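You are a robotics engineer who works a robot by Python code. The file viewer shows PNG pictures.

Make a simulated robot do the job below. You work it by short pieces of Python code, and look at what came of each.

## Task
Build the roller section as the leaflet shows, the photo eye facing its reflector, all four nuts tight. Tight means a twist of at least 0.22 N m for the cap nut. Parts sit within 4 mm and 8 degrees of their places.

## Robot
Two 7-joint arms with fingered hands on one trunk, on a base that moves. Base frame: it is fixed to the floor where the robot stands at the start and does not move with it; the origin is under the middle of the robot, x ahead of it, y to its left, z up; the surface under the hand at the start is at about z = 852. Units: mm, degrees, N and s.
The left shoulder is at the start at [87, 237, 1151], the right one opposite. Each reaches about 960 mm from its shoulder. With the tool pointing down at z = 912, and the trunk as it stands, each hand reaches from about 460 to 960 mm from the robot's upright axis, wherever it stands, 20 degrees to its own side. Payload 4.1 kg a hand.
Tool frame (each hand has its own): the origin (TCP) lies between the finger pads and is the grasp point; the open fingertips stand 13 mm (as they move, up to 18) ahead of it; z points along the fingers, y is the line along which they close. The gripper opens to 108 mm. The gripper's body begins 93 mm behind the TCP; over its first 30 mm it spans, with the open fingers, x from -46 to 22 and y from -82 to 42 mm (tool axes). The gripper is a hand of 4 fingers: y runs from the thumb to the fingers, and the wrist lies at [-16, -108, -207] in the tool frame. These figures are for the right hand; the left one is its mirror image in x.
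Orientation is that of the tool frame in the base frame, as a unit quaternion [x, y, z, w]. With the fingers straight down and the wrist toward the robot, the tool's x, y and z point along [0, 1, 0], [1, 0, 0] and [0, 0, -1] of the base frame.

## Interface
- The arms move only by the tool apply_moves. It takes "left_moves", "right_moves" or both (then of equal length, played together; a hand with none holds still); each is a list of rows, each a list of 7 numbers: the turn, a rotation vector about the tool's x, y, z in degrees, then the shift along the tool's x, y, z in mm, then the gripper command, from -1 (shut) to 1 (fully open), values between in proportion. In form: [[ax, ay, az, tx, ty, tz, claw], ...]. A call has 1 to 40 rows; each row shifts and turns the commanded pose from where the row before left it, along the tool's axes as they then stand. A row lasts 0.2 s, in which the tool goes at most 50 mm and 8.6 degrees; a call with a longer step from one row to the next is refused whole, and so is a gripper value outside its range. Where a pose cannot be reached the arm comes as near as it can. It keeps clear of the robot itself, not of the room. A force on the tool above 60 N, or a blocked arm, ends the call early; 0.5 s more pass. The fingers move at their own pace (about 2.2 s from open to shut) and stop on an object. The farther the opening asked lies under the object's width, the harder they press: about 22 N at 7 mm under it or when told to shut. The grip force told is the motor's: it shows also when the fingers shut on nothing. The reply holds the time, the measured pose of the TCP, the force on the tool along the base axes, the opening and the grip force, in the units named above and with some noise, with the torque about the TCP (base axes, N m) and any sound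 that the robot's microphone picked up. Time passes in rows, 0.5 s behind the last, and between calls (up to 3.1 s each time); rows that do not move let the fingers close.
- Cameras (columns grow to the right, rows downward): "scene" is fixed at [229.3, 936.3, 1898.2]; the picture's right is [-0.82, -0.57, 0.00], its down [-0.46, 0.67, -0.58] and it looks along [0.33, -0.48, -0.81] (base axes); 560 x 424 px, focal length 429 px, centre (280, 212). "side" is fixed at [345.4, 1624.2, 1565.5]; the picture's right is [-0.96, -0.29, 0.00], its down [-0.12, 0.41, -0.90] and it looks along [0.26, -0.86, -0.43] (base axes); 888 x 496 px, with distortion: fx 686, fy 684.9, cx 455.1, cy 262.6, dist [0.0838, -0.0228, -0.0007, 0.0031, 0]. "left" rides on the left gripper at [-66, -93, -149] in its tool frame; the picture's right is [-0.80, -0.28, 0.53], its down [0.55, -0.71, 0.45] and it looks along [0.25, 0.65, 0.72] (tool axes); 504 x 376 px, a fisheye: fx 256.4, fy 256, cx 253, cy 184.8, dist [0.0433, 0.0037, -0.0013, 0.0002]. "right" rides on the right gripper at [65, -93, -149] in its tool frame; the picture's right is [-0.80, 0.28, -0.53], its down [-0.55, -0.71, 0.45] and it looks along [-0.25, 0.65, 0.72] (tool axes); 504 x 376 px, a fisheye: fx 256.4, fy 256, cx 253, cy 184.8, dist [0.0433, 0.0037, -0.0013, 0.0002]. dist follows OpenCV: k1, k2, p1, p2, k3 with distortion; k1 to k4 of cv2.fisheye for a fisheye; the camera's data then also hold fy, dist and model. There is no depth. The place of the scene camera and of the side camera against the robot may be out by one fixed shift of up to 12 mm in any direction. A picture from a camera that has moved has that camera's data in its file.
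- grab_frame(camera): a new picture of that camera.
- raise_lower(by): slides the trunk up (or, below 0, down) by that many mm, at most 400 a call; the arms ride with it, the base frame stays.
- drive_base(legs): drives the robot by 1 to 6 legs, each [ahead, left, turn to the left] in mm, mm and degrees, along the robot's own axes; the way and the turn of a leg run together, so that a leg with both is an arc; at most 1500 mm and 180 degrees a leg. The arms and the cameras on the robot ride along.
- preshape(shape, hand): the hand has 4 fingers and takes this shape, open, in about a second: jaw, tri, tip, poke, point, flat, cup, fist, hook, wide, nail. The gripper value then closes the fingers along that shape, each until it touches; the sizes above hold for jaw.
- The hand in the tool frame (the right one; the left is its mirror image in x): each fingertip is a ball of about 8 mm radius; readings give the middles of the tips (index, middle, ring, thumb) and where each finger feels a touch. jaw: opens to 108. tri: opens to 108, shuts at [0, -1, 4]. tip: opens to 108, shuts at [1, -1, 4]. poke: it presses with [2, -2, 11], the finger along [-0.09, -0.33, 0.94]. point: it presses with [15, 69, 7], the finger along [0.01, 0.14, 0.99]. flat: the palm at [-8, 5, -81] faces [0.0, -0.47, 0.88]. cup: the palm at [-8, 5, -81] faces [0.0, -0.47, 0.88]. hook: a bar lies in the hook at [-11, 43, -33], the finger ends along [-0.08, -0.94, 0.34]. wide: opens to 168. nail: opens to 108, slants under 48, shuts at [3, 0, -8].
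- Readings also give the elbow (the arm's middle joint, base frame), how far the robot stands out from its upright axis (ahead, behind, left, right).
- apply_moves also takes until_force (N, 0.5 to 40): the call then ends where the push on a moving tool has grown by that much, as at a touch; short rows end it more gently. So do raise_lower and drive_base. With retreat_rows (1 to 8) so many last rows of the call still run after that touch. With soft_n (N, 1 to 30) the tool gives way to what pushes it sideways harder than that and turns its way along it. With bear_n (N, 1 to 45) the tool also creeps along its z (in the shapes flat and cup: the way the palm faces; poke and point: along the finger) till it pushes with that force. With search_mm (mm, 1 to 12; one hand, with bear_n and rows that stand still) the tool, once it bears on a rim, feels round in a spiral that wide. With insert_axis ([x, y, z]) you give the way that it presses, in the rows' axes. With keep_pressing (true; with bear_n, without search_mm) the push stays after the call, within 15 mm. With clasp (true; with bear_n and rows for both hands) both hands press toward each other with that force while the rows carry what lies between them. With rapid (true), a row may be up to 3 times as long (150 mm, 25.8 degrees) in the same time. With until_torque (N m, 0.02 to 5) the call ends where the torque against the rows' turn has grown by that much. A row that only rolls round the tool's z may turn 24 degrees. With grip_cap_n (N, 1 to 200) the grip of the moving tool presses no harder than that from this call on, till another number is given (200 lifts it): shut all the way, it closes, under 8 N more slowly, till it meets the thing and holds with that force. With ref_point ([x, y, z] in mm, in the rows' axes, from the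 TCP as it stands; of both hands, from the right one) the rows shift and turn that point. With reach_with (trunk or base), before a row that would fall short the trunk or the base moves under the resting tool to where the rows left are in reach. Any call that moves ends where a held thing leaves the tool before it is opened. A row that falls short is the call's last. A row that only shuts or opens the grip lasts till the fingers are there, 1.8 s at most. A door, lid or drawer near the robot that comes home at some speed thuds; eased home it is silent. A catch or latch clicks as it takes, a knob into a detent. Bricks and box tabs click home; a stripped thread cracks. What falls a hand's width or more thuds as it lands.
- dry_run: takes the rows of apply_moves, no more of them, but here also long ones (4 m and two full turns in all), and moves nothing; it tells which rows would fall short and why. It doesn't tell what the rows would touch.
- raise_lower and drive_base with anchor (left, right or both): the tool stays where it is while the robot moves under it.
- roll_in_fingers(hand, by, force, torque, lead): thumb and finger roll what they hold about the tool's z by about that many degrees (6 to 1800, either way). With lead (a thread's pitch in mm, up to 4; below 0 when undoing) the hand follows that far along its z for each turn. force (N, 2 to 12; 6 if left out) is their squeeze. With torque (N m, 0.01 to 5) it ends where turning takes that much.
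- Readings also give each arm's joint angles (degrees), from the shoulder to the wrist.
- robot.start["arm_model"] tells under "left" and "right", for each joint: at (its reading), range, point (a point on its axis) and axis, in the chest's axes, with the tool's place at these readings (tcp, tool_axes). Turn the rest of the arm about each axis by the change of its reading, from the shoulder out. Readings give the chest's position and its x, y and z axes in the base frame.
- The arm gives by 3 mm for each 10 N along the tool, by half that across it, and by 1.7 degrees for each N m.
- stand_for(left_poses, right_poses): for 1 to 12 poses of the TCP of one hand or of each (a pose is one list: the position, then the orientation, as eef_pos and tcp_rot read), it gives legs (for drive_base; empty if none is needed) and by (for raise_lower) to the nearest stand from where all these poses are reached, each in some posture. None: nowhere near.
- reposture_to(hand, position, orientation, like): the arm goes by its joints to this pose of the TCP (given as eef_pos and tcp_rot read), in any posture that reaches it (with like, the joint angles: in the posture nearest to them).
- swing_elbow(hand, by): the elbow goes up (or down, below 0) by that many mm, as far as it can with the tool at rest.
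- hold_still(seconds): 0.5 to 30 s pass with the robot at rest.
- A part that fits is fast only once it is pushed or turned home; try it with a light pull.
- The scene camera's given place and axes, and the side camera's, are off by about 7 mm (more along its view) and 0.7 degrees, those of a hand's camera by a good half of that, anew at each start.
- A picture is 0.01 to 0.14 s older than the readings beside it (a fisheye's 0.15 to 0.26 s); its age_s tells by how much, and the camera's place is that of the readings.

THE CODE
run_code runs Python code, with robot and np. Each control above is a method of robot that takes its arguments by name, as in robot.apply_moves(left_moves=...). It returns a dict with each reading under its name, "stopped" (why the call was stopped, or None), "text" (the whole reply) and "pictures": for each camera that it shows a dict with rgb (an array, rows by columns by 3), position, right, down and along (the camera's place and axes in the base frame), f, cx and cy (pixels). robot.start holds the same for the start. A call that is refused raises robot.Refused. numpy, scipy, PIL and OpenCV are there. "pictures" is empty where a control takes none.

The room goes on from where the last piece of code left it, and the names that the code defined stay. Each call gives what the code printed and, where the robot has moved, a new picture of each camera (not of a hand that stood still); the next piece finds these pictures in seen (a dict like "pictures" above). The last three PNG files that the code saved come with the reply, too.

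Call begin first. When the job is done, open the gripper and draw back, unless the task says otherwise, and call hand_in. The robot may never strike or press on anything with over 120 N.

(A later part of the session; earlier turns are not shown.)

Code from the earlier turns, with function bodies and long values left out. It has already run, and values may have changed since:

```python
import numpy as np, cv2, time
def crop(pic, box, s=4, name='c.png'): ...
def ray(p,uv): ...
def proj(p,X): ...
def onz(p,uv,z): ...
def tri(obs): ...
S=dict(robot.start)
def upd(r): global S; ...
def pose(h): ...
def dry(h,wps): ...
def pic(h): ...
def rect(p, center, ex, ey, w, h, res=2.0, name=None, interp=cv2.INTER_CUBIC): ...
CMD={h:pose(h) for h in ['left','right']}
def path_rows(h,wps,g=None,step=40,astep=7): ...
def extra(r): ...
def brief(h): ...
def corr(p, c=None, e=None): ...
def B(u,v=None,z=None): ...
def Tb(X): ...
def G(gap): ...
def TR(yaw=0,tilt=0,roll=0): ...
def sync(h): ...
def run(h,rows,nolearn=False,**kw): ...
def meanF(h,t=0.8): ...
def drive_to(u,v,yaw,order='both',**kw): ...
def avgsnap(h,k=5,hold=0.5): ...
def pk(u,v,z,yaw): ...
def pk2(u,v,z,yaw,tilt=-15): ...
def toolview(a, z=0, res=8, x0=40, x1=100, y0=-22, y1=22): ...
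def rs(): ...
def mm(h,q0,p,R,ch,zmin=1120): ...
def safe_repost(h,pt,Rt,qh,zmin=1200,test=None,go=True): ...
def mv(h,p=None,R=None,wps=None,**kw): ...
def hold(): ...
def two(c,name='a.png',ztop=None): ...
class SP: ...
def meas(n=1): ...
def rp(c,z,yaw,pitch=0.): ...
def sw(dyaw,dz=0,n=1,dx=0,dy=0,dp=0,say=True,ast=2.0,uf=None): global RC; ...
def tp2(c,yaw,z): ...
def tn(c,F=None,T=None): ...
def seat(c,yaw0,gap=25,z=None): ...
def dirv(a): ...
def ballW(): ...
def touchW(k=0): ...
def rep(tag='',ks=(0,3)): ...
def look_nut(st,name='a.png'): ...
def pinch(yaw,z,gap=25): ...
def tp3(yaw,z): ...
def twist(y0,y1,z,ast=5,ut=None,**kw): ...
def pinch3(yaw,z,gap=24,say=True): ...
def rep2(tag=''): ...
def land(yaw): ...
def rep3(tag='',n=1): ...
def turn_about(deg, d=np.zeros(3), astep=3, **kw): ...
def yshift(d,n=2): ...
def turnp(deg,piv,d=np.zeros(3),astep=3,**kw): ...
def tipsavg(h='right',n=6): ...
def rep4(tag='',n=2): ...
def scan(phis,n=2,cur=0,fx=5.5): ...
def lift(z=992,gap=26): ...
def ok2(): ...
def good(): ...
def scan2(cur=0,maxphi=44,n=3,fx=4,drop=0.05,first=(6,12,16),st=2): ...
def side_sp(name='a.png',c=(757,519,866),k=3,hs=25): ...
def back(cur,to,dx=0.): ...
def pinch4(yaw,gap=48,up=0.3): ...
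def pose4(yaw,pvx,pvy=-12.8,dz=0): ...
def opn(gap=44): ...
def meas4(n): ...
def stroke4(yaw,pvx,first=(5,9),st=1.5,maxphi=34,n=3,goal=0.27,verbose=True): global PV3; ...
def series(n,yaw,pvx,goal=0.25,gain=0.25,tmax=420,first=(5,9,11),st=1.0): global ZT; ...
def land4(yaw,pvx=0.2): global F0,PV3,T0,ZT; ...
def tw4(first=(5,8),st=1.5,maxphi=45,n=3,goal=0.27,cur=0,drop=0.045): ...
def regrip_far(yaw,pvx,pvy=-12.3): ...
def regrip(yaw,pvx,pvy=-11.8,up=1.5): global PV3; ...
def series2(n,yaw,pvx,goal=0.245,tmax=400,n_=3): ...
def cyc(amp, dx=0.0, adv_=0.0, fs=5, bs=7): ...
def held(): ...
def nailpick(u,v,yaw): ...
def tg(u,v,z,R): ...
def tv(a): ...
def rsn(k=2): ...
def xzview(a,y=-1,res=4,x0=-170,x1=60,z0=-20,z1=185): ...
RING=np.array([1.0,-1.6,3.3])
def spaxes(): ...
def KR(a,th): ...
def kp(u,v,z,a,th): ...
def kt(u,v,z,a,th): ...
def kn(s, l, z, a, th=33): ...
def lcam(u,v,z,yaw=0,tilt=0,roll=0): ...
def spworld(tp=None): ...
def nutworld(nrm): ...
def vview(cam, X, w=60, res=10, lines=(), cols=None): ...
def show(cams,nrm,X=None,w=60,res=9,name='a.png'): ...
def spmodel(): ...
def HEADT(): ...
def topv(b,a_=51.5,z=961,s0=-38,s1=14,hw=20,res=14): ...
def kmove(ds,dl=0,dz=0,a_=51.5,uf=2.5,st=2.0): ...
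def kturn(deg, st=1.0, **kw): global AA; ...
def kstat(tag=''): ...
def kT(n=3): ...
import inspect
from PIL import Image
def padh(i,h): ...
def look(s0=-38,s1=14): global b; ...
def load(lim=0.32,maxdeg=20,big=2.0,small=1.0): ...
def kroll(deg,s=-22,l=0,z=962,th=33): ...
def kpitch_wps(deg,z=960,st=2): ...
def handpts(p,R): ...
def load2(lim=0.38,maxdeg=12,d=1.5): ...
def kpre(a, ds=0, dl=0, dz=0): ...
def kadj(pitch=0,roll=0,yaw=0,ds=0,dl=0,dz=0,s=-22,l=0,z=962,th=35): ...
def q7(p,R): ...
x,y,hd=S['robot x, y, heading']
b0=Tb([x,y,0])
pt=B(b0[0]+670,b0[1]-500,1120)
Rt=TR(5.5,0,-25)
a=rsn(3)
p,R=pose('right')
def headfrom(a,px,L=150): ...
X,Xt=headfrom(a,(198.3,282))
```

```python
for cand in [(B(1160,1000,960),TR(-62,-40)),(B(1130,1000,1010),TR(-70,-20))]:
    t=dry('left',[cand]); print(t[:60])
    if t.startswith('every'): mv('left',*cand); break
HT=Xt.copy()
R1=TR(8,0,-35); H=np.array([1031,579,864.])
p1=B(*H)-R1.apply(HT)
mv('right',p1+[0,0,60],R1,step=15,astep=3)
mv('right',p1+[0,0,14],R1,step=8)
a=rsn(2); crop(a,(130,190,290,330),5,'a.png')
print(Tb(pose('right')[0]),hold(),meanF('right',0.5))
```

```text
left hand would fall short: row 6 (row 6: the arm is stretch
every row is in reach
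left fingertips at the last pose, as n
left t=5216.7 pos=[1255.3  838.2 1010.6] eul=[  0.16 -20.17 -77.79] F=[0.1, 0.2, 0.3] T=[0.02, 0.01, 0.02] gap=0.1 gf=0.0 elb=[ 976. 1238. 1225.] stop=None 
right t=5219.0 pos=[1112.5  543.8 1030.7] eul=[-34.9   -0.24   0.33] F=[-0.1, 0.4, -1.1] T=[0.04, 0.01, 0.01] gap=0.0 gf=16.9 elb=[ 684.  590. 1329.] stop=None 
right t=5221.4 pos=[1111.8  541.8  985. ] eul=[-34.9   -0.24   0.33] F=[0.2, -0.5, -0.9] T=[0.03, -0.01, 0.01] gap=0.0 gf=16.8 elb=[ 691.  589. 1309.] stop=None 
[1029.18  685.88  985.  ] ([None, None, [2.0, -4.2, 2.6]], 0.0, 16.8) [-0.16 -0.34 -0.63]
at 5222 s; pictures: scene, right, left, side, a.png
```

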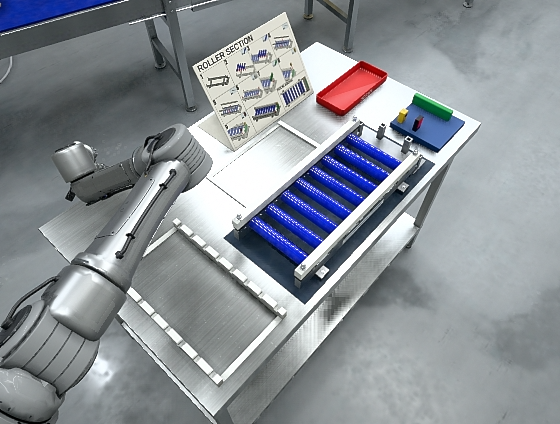

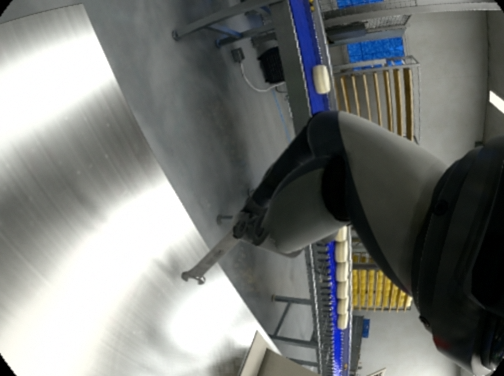

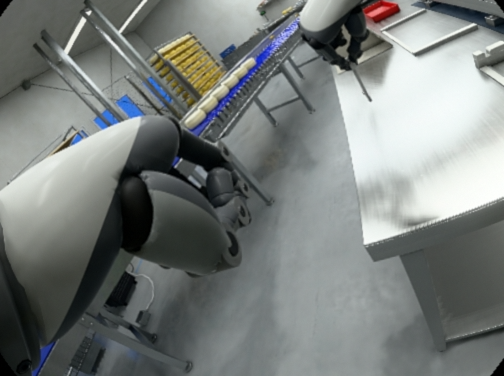

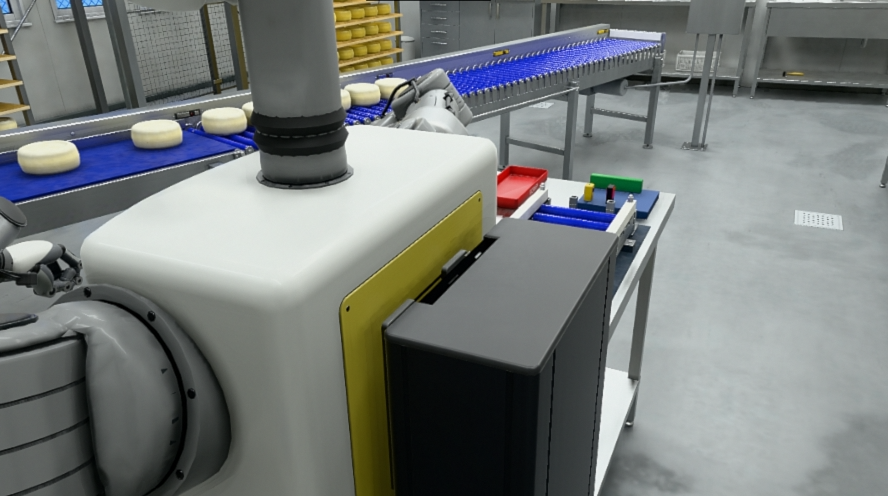

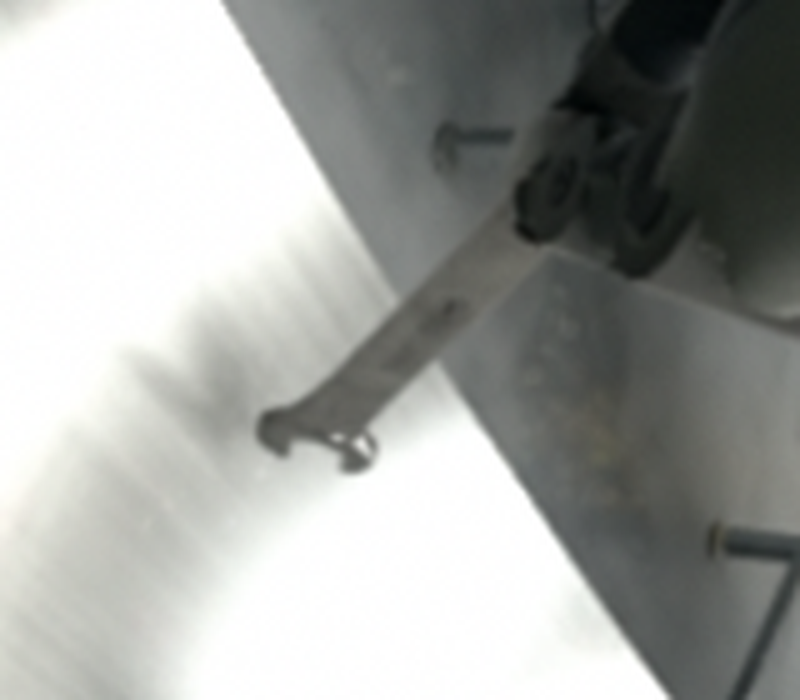

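```python
X,Xt=headfrom(a,(193.4,277)); print(Tb(X),Xt)
p,R=CMD['right']
mv('right',p+B(1031-Tb(X)[0],585-Tb(X)[1],0),R,step=5,quiet=True)
p,R=CMD['right']
r=run('right',path_rows('right',[(p+[0,0,-(Tb(X)[2]-864)-4],R)],step=2),nolearn=True,until_force=1.5); print(r['stopped'],Tb(pose('right')[0]),meanF('right',0.5))
a=rsn(2); crop(a,(130,190,290,330),5,'a.png')
```

```text
[1035.01  583.31  871.32] [-18.95  -9.03 151.78]
None [1026.39  687.12  976.3 ] [-0.3  -0.21 -0.58]
at 5225 s; pictures: scene, right, side, a.png
```

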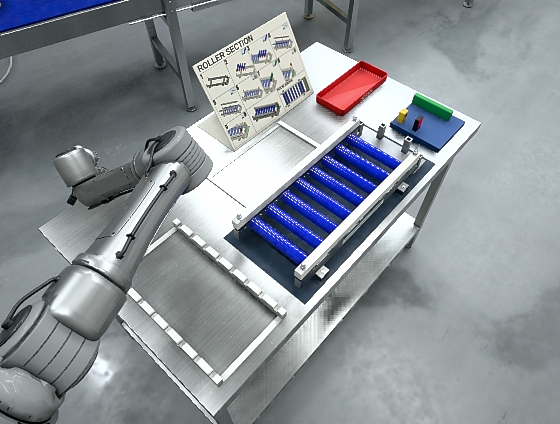

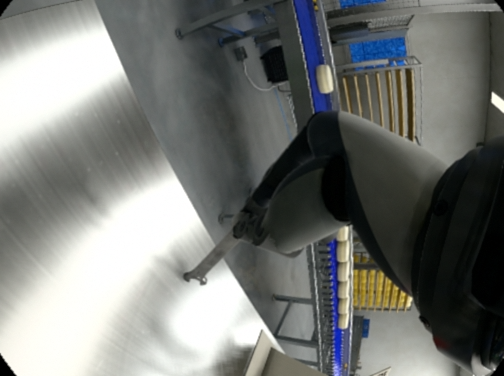

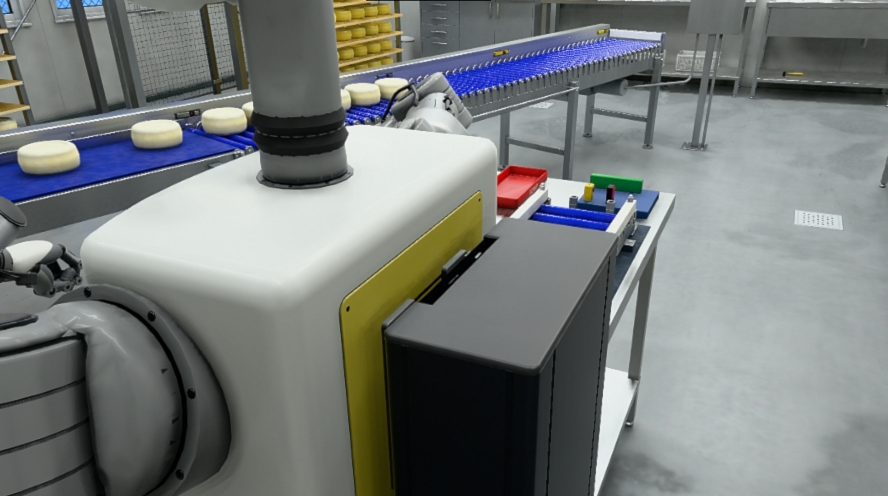

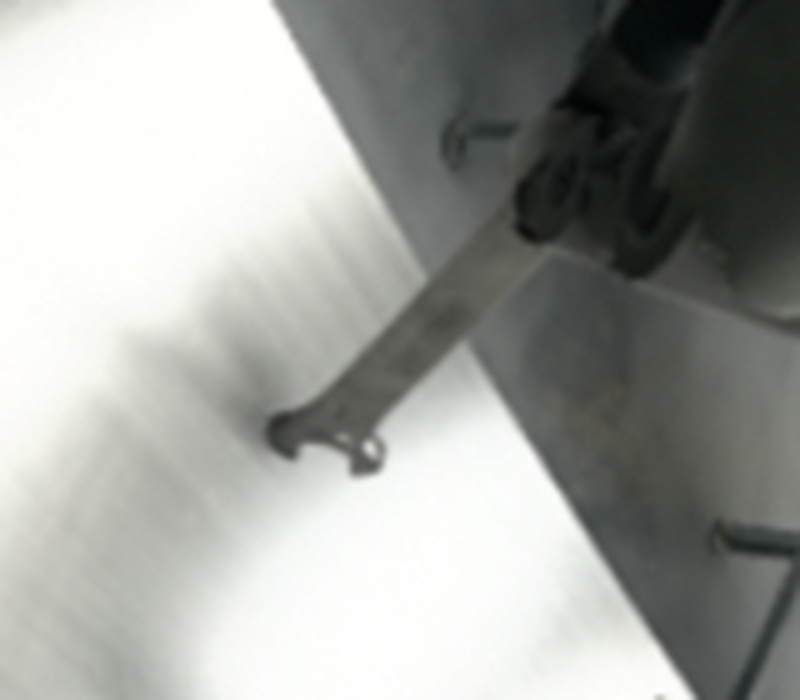

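```python
Hh=np.array([1031,585,865.]); dv=np.array([-0.085,0.996,0])
def arcp(el,roll,tilt=0,yaw=8):
    R=TR(yaw,tilt,roll); X=Hh+149*(np.cos(np.radians(el))*dv+np.sin(np.radians(el))*np.array([0,0,1.]))
    return B(*X)-R.apply(RING),R
w=[arcp(e,r_) for e,r_ in [(42,-35),(36,-33),(30,-30),(24,-27),(18,-24),(12,-21),(8,-19)]]
r=mv('right',wps=w,step=5,astep=2,until_force=5); print(r['stopped'],hold())
a=rsn(2); l=avgsnap('left',2,0)
i1=vview(a,B(1030,660,865),300,3)[0]; i2=vview(l,B(1025,700,870),200,4.5)[0]
Image.fromarray(np.hstack([i1,i2]).astype(np.uint8)).save('a.png')
```

```text
right t=5230.6 pos=[1109.8  588.4  890.1] eul=[-19.22   0.21   0.29] F=[-0.6, 0.4, -0.1] T=[-0.04, -0.01, -0.01] gap=0.0 gf=8.1 elb=[ 705.  595. 1264.] stop=None 
None ([None, None, [2.0, -4.2, 2.6]], 0.0, 8.1)
at 5231 s; pictures: scene, right, side, a.png
```

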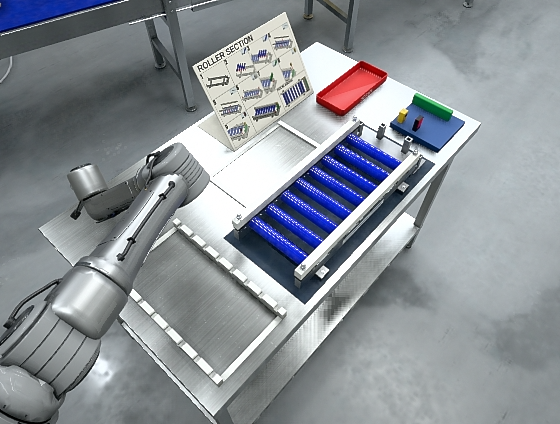

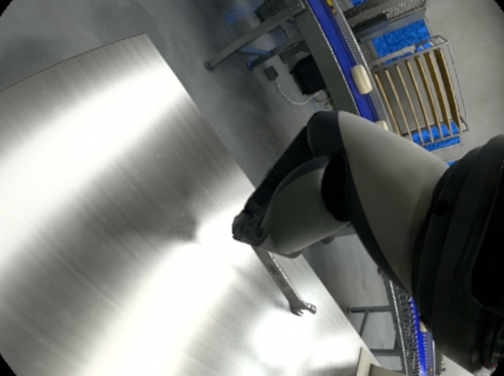

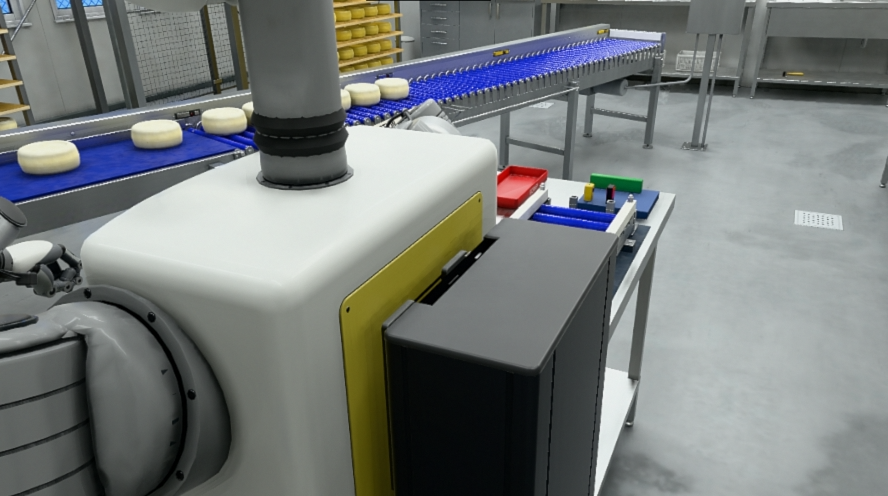

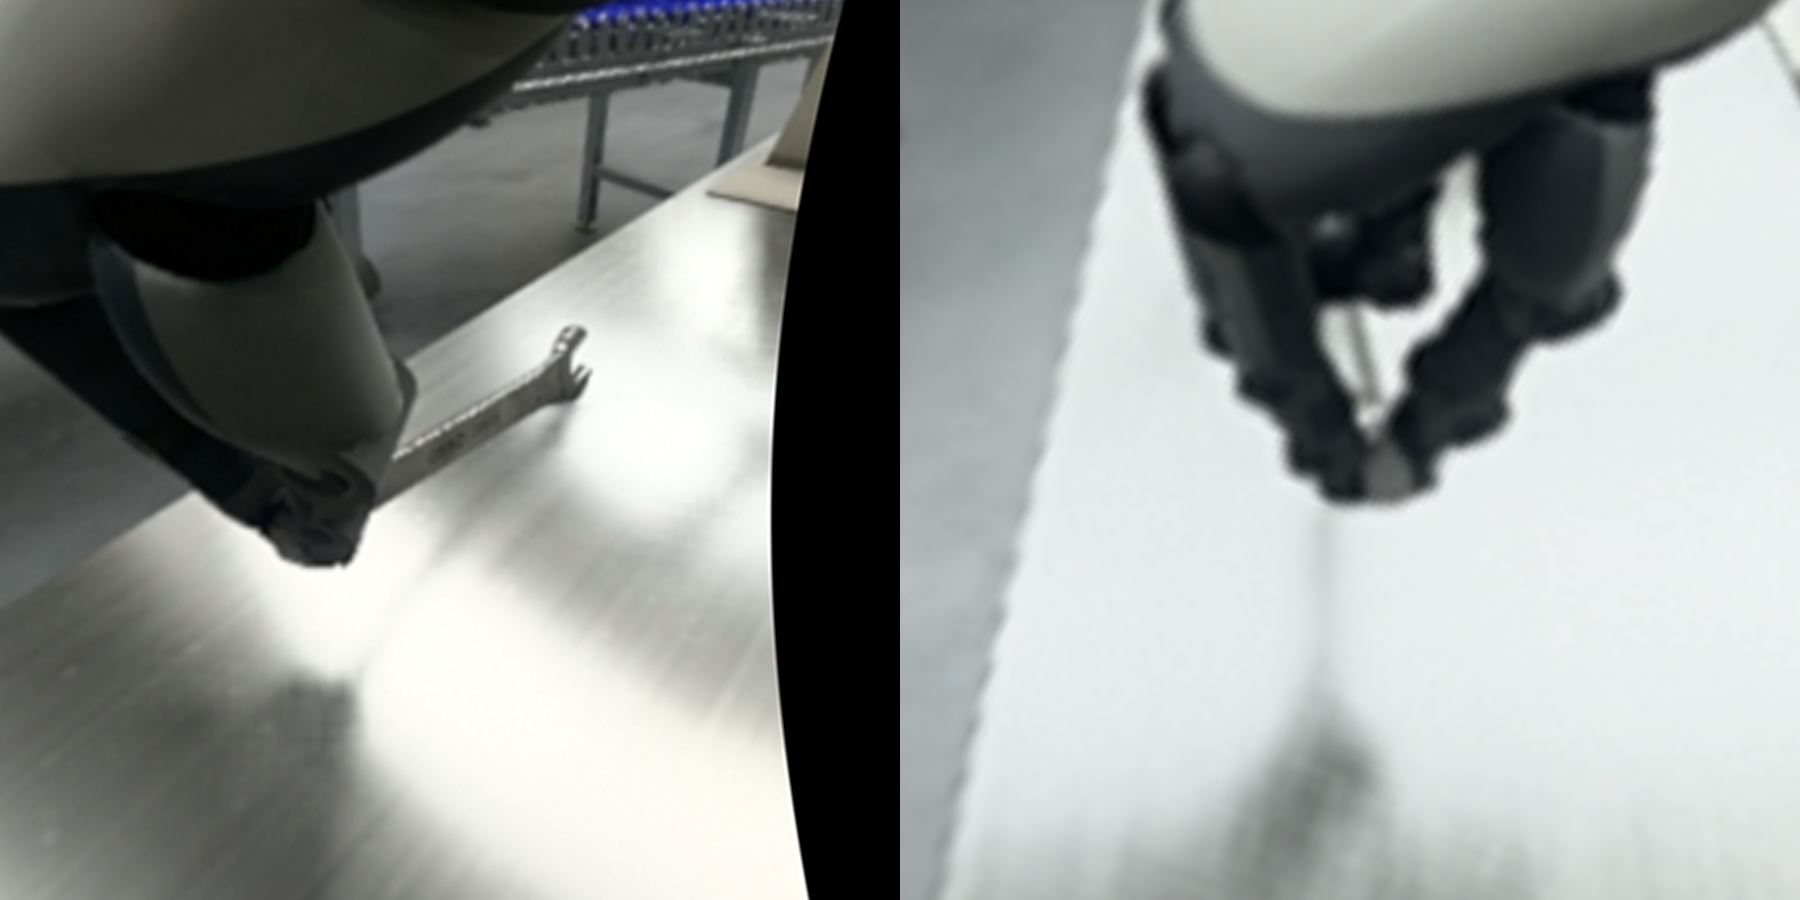

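```python
X,Xt=headfrom(a,(302,308)); print(Tb(X),Xt, Tb(onz(corr(a),(302,308),866)))
w=[arcp(7,-17,t) for t in (5,10,15,20,25)]+[arcp(4,-15,25)]
print(dry('right',w)[:80]); handpts(*w[-1])
r=mv('right',wps=w,step=5,astep=2,until_force=4); print(r['stopped'],hold())
p,R=CMD['right']
r=run('right',path_rows('right',[(p+[0,0,-20],R)],step=1.5),nolearn=True,until_force=2.0); print(r['stopped'],Tb(pose('right')[0]),meanF('right',0.5),hold())
a=rsn(2); l=avgsnap('left',2,0)
i1=vview(a,B(1030,660,865),300,3)[0]; i2=vview(l,B(1025,700,870),200,4.5)[0]
Image.fromarray(np.hstack([i1,i2]).astype(np.uint8)).save('a.png')
```

```text
[1029.26  583.75  862.28] [-130.35  -12.26   74.94] [1026.23  589.6   866.  ]
every row is in reach
right fingertips at the last pose, as now bent (base frame
tcp [1021.  733.  878.] thumbbase [1001.  754.  982.] thumb2 [1020.  731. 1039.] cam [ 977.  829. 1032.] wrist [1004.  769. 1108.] 
right t=5234.7 pos=[1110.6  590.1  880.3] eul=[-15.01  24.81   0.19] F=[1.1, 0.2, 0.6] T=[-0.03, -0.01, 0.0] gap=0.0 gf=8.1 elb=[ 795.  638. 1282.] stop=None 
None ([None, None, [2.0, -4.2, 2.6]], 0.0, 8.1)
stopped in row 12 (right hand): the force on the tool changed by as much as was asked; the commanded pose now lies on the row's line, as far along as the tool got [1022.07  733.25  865.1 ] [-0.28 -0.2   0.86] ([[2.1, 1.8, -1.3], None, [0.8, -4.8, 1.9]], 0.0, 8.1)
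at 5238 s; pictures: scene, right, side, a.png
```

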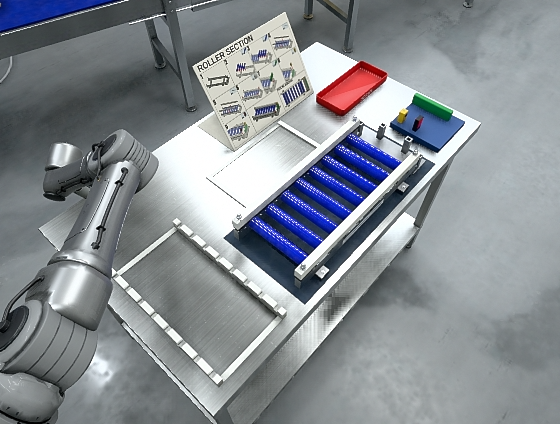

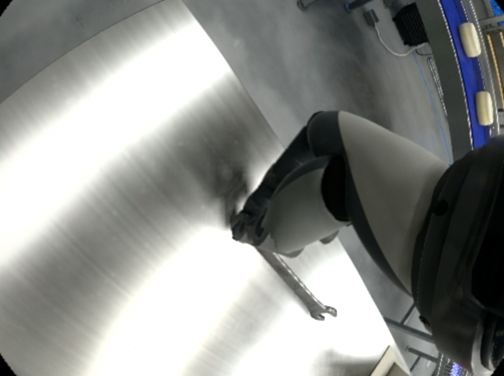

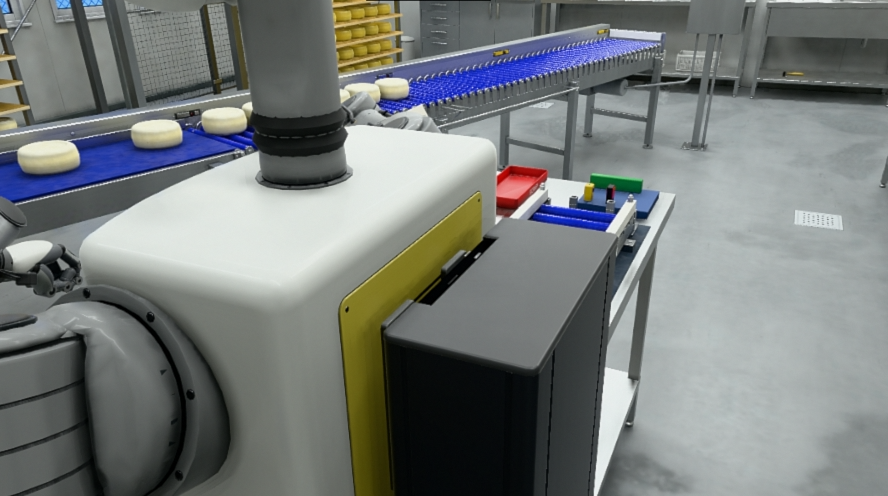

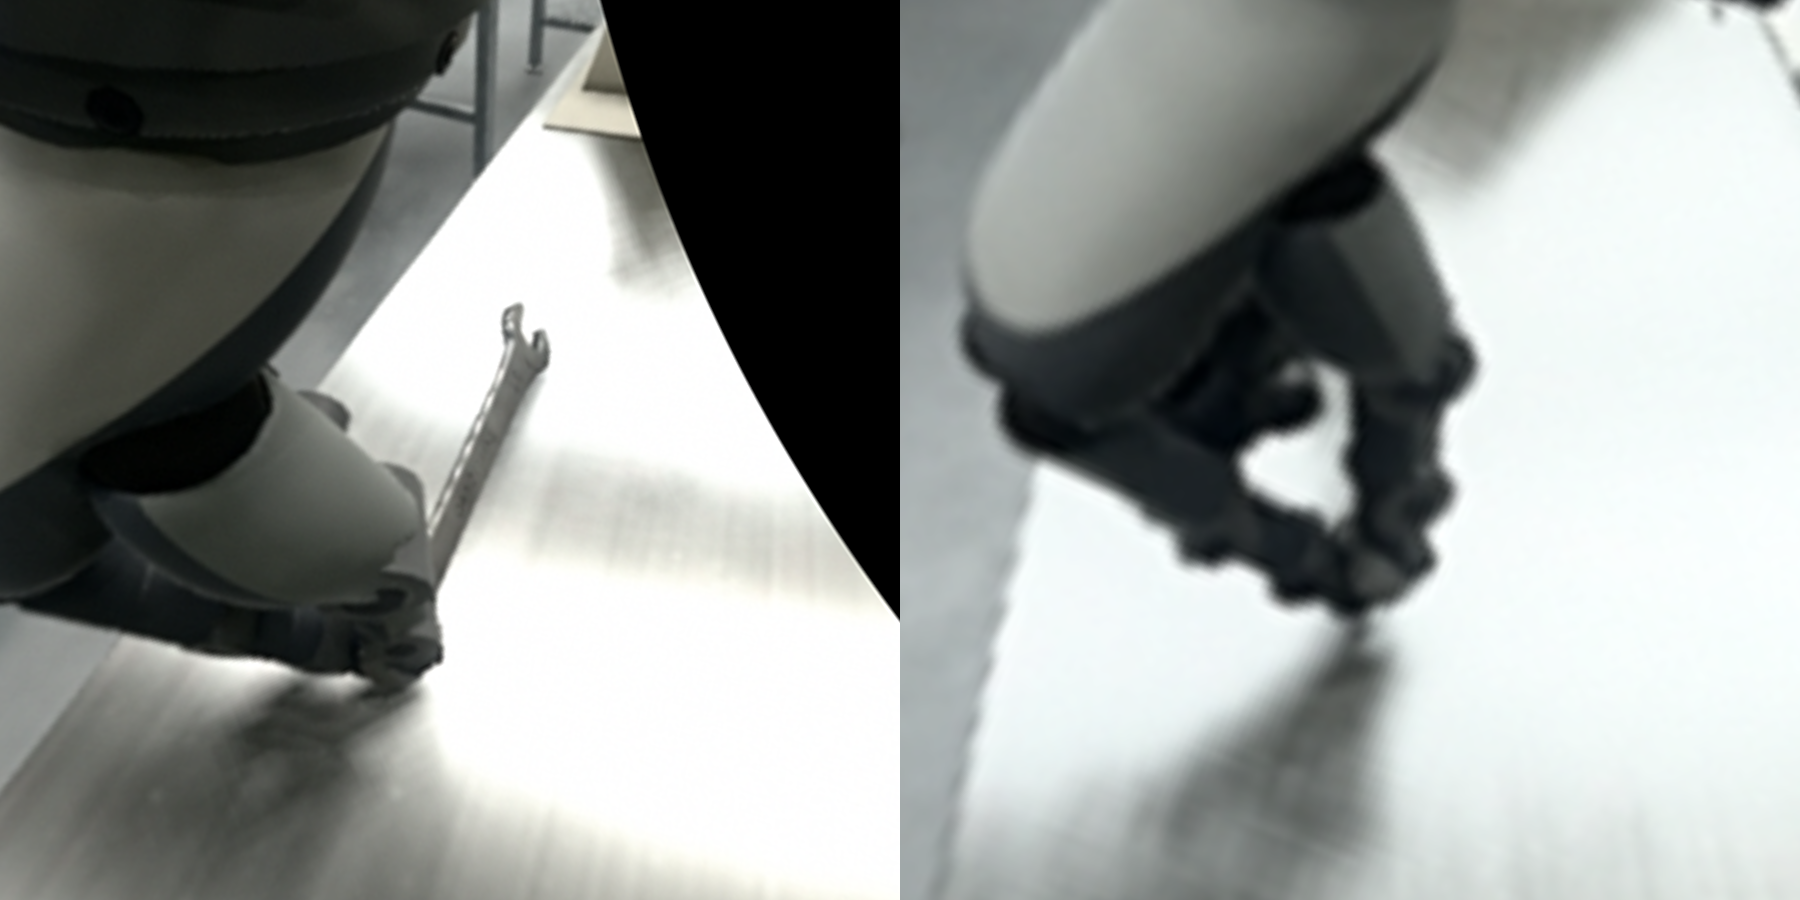

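```python
p,R=CMD['right']; up=R.inv().apply([0,0,1.])
rows=[]
for k,g in enumerate(range(6,58,5)):
    dz=1.6 if k==0 else 1.1
    rows.append([0,0,0,*map(float,up*dz),G(g)])
    rows.append([0,0,0,0,0,0,G(g)])
r=run('right',rows,nolearn=True); print(r['stopped'],extra(r),brief('right'),S['right_fingertips'],hold())
a=rsn(2); l=avgsnap('left',2,0)
i1=vview(a,B(1030,660,865),300,3)[0]; i2=vview(l,B(1025,700,870),200,4.5)[0]
Image.fromarray(np.hstack([i1,i2]).astype(np.uint8)).save('a.png')
```

```text
None  right t=5242.8 pos=[1111.7  589.5  878.7] eul=[-15.09  24.73   0.19] F=[-0.9, 0.2, 2.4] T=[0.03, -0.05, 0.04] gap=58.3 gf=0.1 elb=[ 793.  636. 1282.] stop=None [[0.0, 37.7, 4.4], [-9.2, -4.3, -50.4], [-26.5, -8.6, -60.2], [-3.5, -35.9, 2.6]] ([[3.0, 41.2, 12.4], None, None], 58.3, 0.1)
at 5243 s; pictures: scene, right, side, a.png
```

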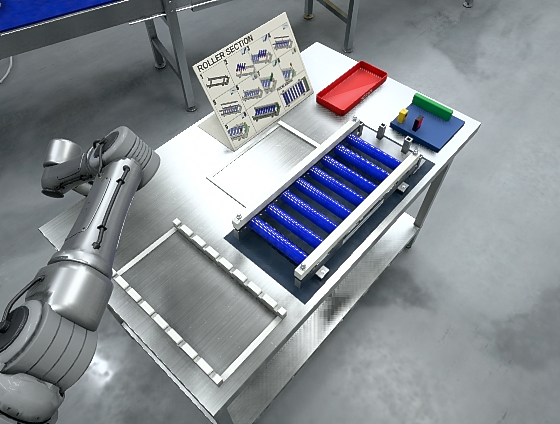

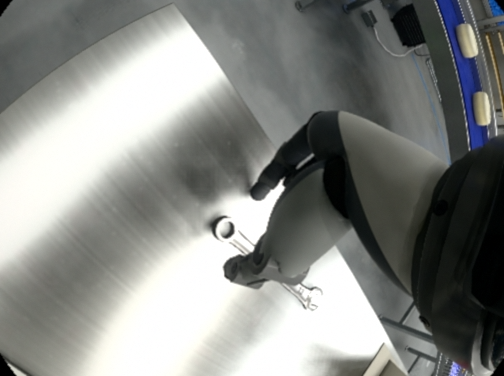

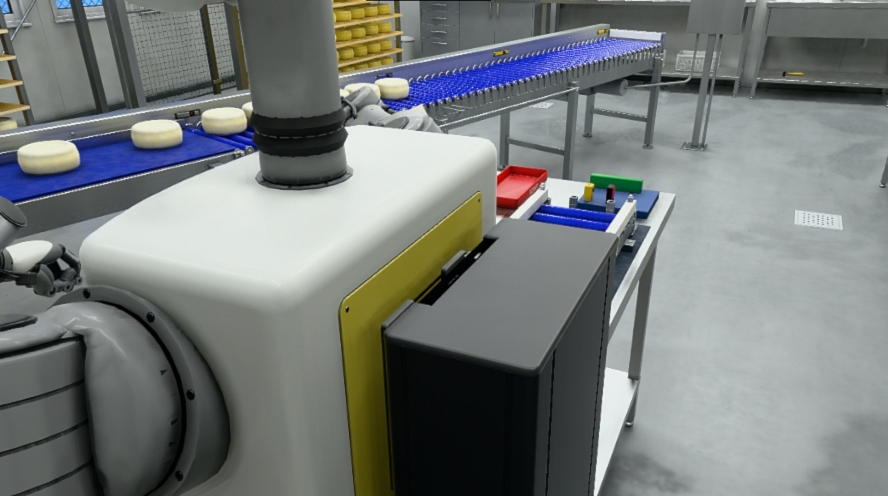

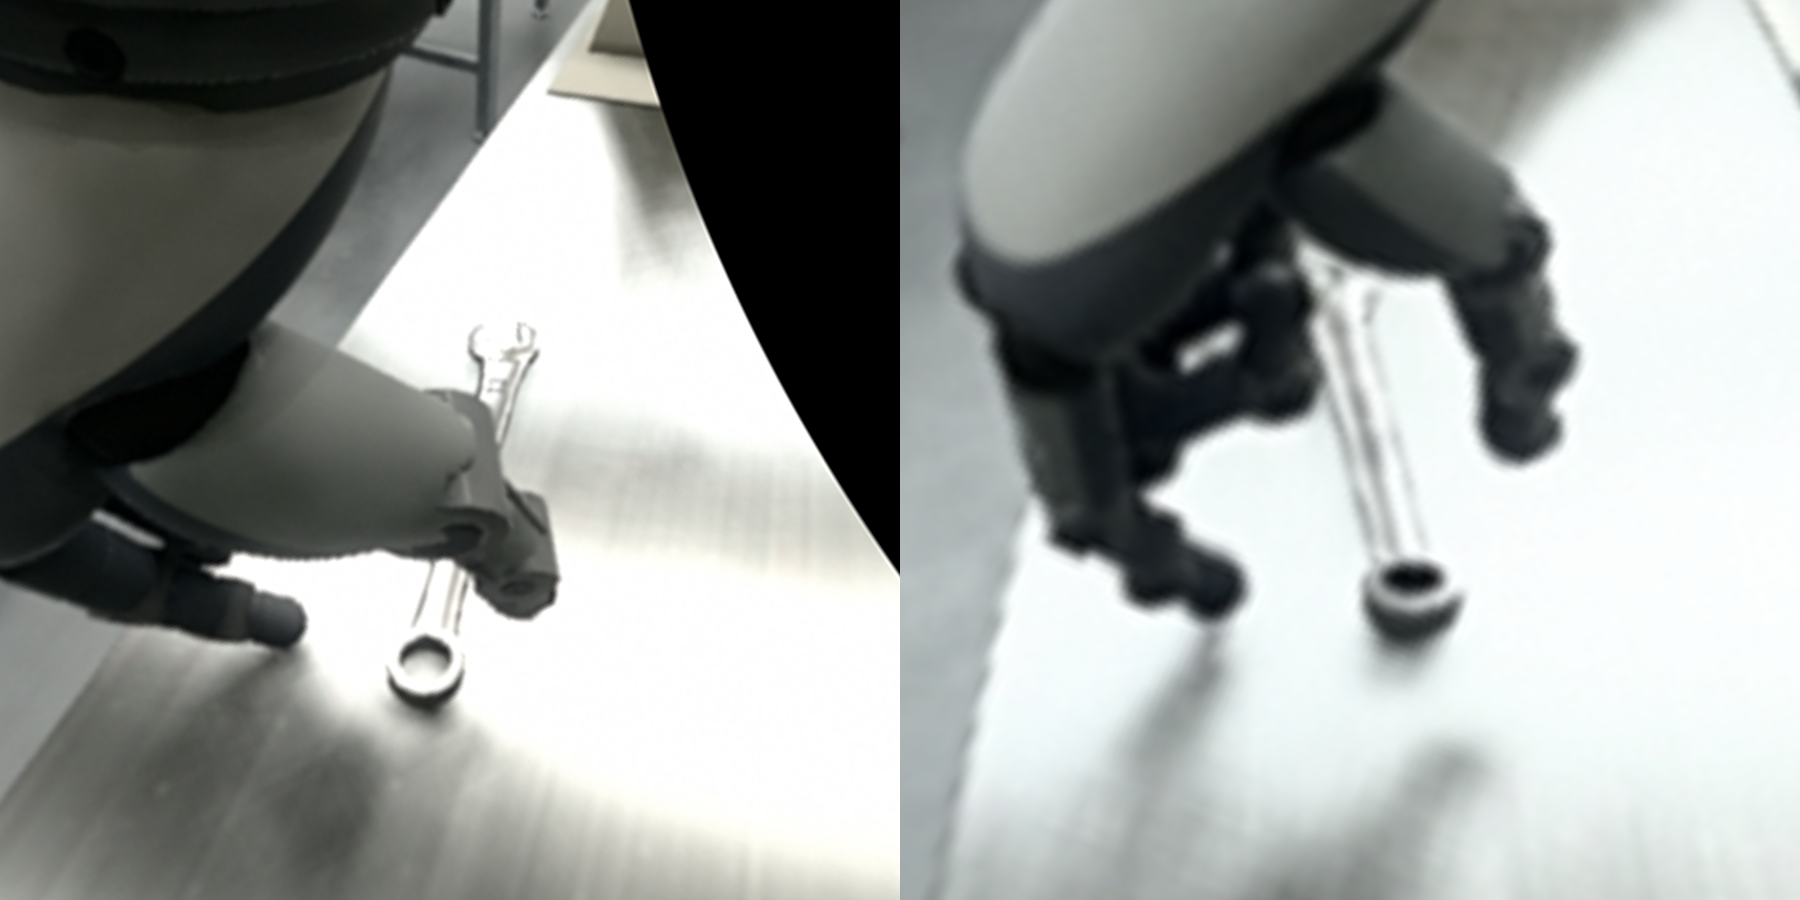

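```python
p,R=CMD['right']; mv('right',p+[0,0,40],R,step=8)
mv('right',B(1060,600,980),TR(5,0,0),step=20,astep=4)
a=rsn(3)
im=rect(corr(a),B(1030,660,855),B(0,-1,0),B(-1,0,0),260,160,5).copy()
def mark(u,v,col): cv2.circle(im,(int((130-(v-660))*5),int((80-(u-1030))*5)),6,col,2)
mark(1037.5,729.3,(255,0,0)); mark(1052,579,(255,0,0))
Image.fromarray(im.astype(np.uint8)).save('a.png')
```

```text
right t=5244.2 pos=[1110.2  588.3  918.8] eul=[-15.01  24.81   0.19] F=[-0.2, 0.4, -0.7] T=[0.02, 0.0, -0.01] gap=59.2 gf=0.0 elb=[ 785.  627. 1307.] stop=None 
right t=5246.3 pos=[1131.9  452.4  979.9] eul=[-0.08  0.08 -2.59] F=[-0.2, 0.0, -0.2] T=[-0.02, 0.0, 0.01] gap=59.2 gf=0.0 elb=[ 735.  605. 1303.] stop=None 
at 5246 s; pictures: scene, right, side, a.png
```

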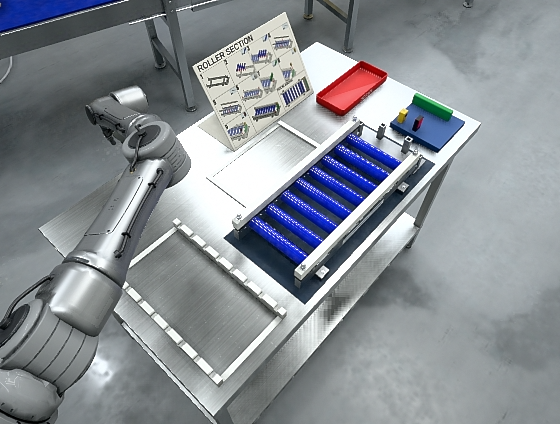

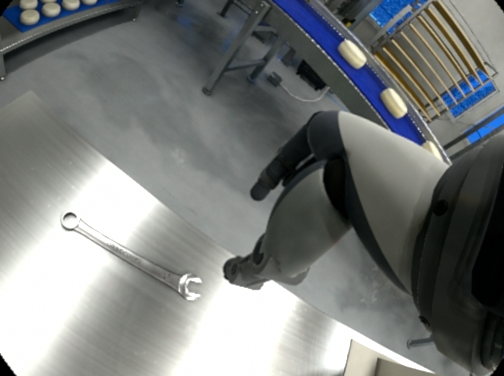

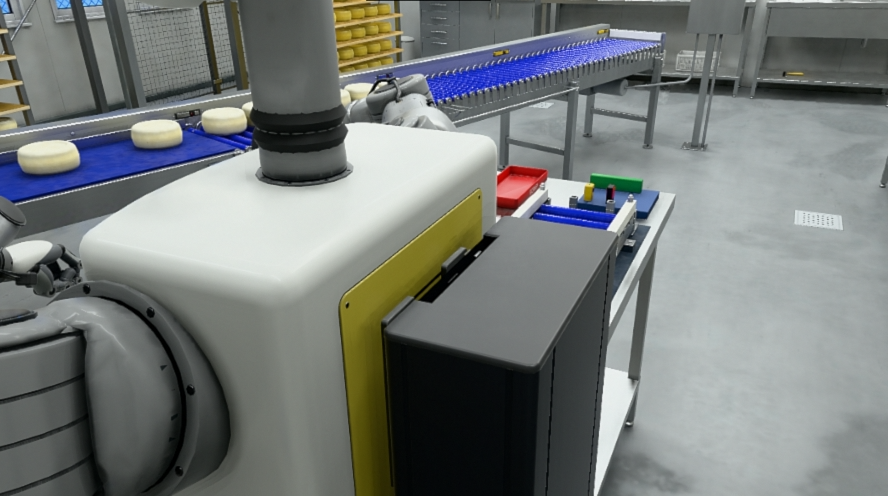

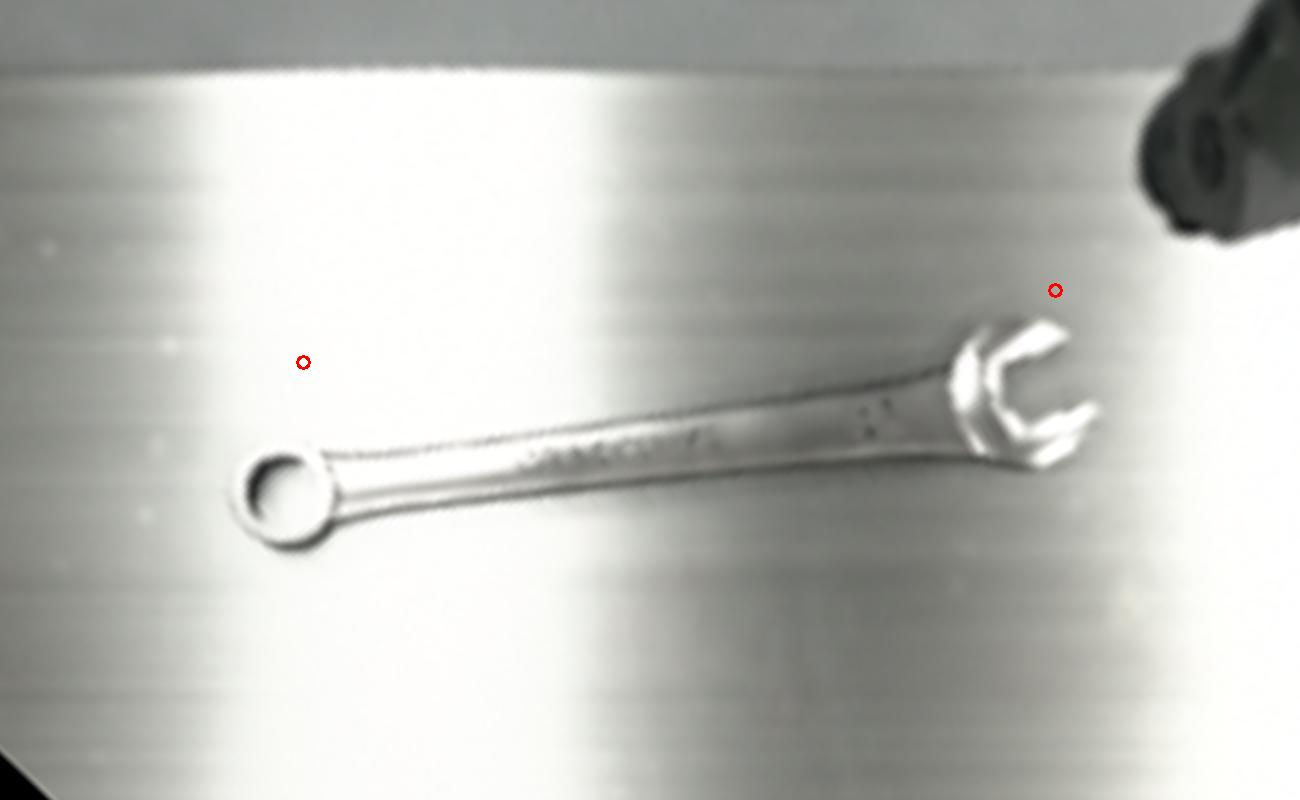

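```python
x,y,hd=S['robot x, y, heading']; b0=Tb([x,y,0])
mv('left',B(b0[0]+680,b0[1]+200,1120),TR(-10,-35))
r=upd(robot.swing_elbow(hand='left',by=-100)); sync('left')
mv('right',B(b0[0]+680,b0[1]-400,1080),TR(0,0,0))
print(S['stands out'],Tb(S['left_elbow']),Tb(S['right_elbow']),S['right_joint angles'])
drive_to(-110,1265,0)
drive_to(-110,190,0)
print(S['chest position'],Tb(pose('right')[0]),Tb(pose('left')[0]))
```

```text
left t=5249.6 pos=[1233.9 1311.  1118.7] eul=[ -0.26 -35.01 -17.57] F=[0.3, 0.6, -0.5] T=[0.03, 0.04, -0.02] gap=0.1 gf=0.1 elb=[ 854. 1616. 1050.] stop=None 
right t=5253.2 pos=[1156.   713.6 1079.6] eul=[ 0.    0.   -7.54] F=[-0.5, -0.1, 0.4] T=[0.0, 0.02, -0.01] gap=59.2 gf=0.1 elb=[ 726.  603. 1364.] stop=None 
[740.0, 289.0, 347.0, 655.0] [ 622.95 1549.94  973.2 ] [ 638.16  694.77 1363.7 ] [70.6, 82.4, -83.2, 109.9, 57.6, -46.6, 60.4]
base [-108.7  1265.95] -0.1 None 
base [-109.51  183.78] -0.3 None 
[-78.7, 196.5, 1308.8] [ 570.44 -220.86 1080.3 ] [ 572.91  380.29 1117.8 ]
at 5263 s; pictures: scene, right, left, side
```

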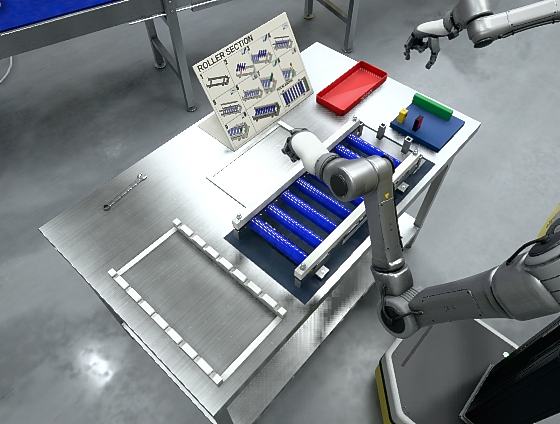

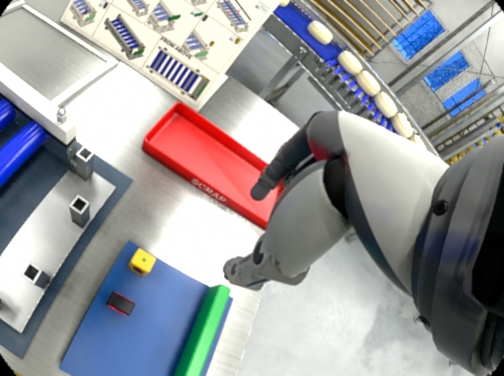

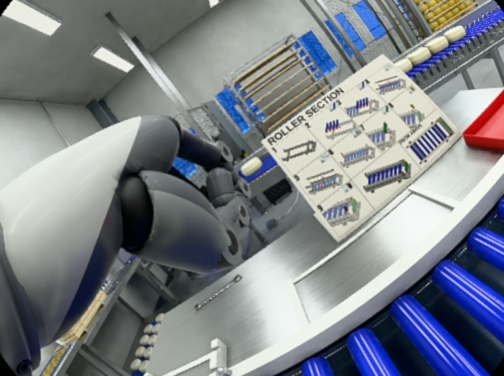

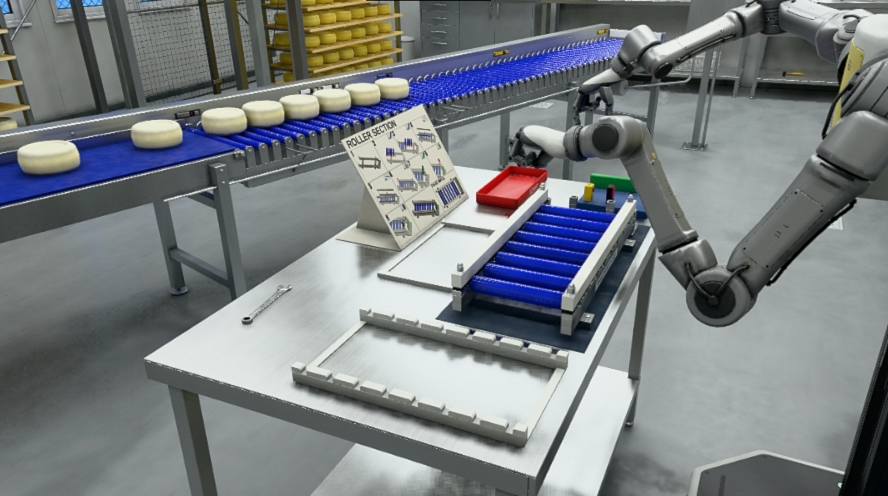

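```python
r=upd(robot.swing_elbow(hand='left',by=250)); sync('left'); print(Tb(S['left_elbow']))
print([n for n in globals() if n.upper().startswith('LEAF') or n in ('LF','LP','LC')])
def rcam(u,v,z,yaw=0,tilt=0,roll=0): R=TR(yaw,tilt,roll); return B(u,v,z)-R.apply([65,-93,-149]),R
for cand in [rcam(640,-10,1130,-5,-25),rcam(600,-10,1130,-5,-25)]:
    print(Tb(cand[0])); t=dry('right',[cand]); print(t[:100])
    if t.startswith('every'): mv('right',*cand); break
a=rsn(4)
im=vview(a,B(905,70,985),330,4)[0]
Image.fromarray(im.astype(np.uint8)).save('a.png')
```

```text
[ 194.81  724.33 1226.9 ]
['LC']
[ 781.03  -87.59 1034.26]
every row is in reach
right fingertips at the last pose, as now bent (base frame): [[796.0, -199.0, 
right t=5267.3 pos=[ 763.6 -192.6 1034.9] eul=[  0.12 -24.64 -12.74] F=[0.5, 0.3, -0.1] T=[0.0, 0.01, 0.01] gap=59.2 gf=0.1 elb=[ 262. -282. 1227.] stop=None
at 5267 s; pictures: scene, right, side, a.png
```

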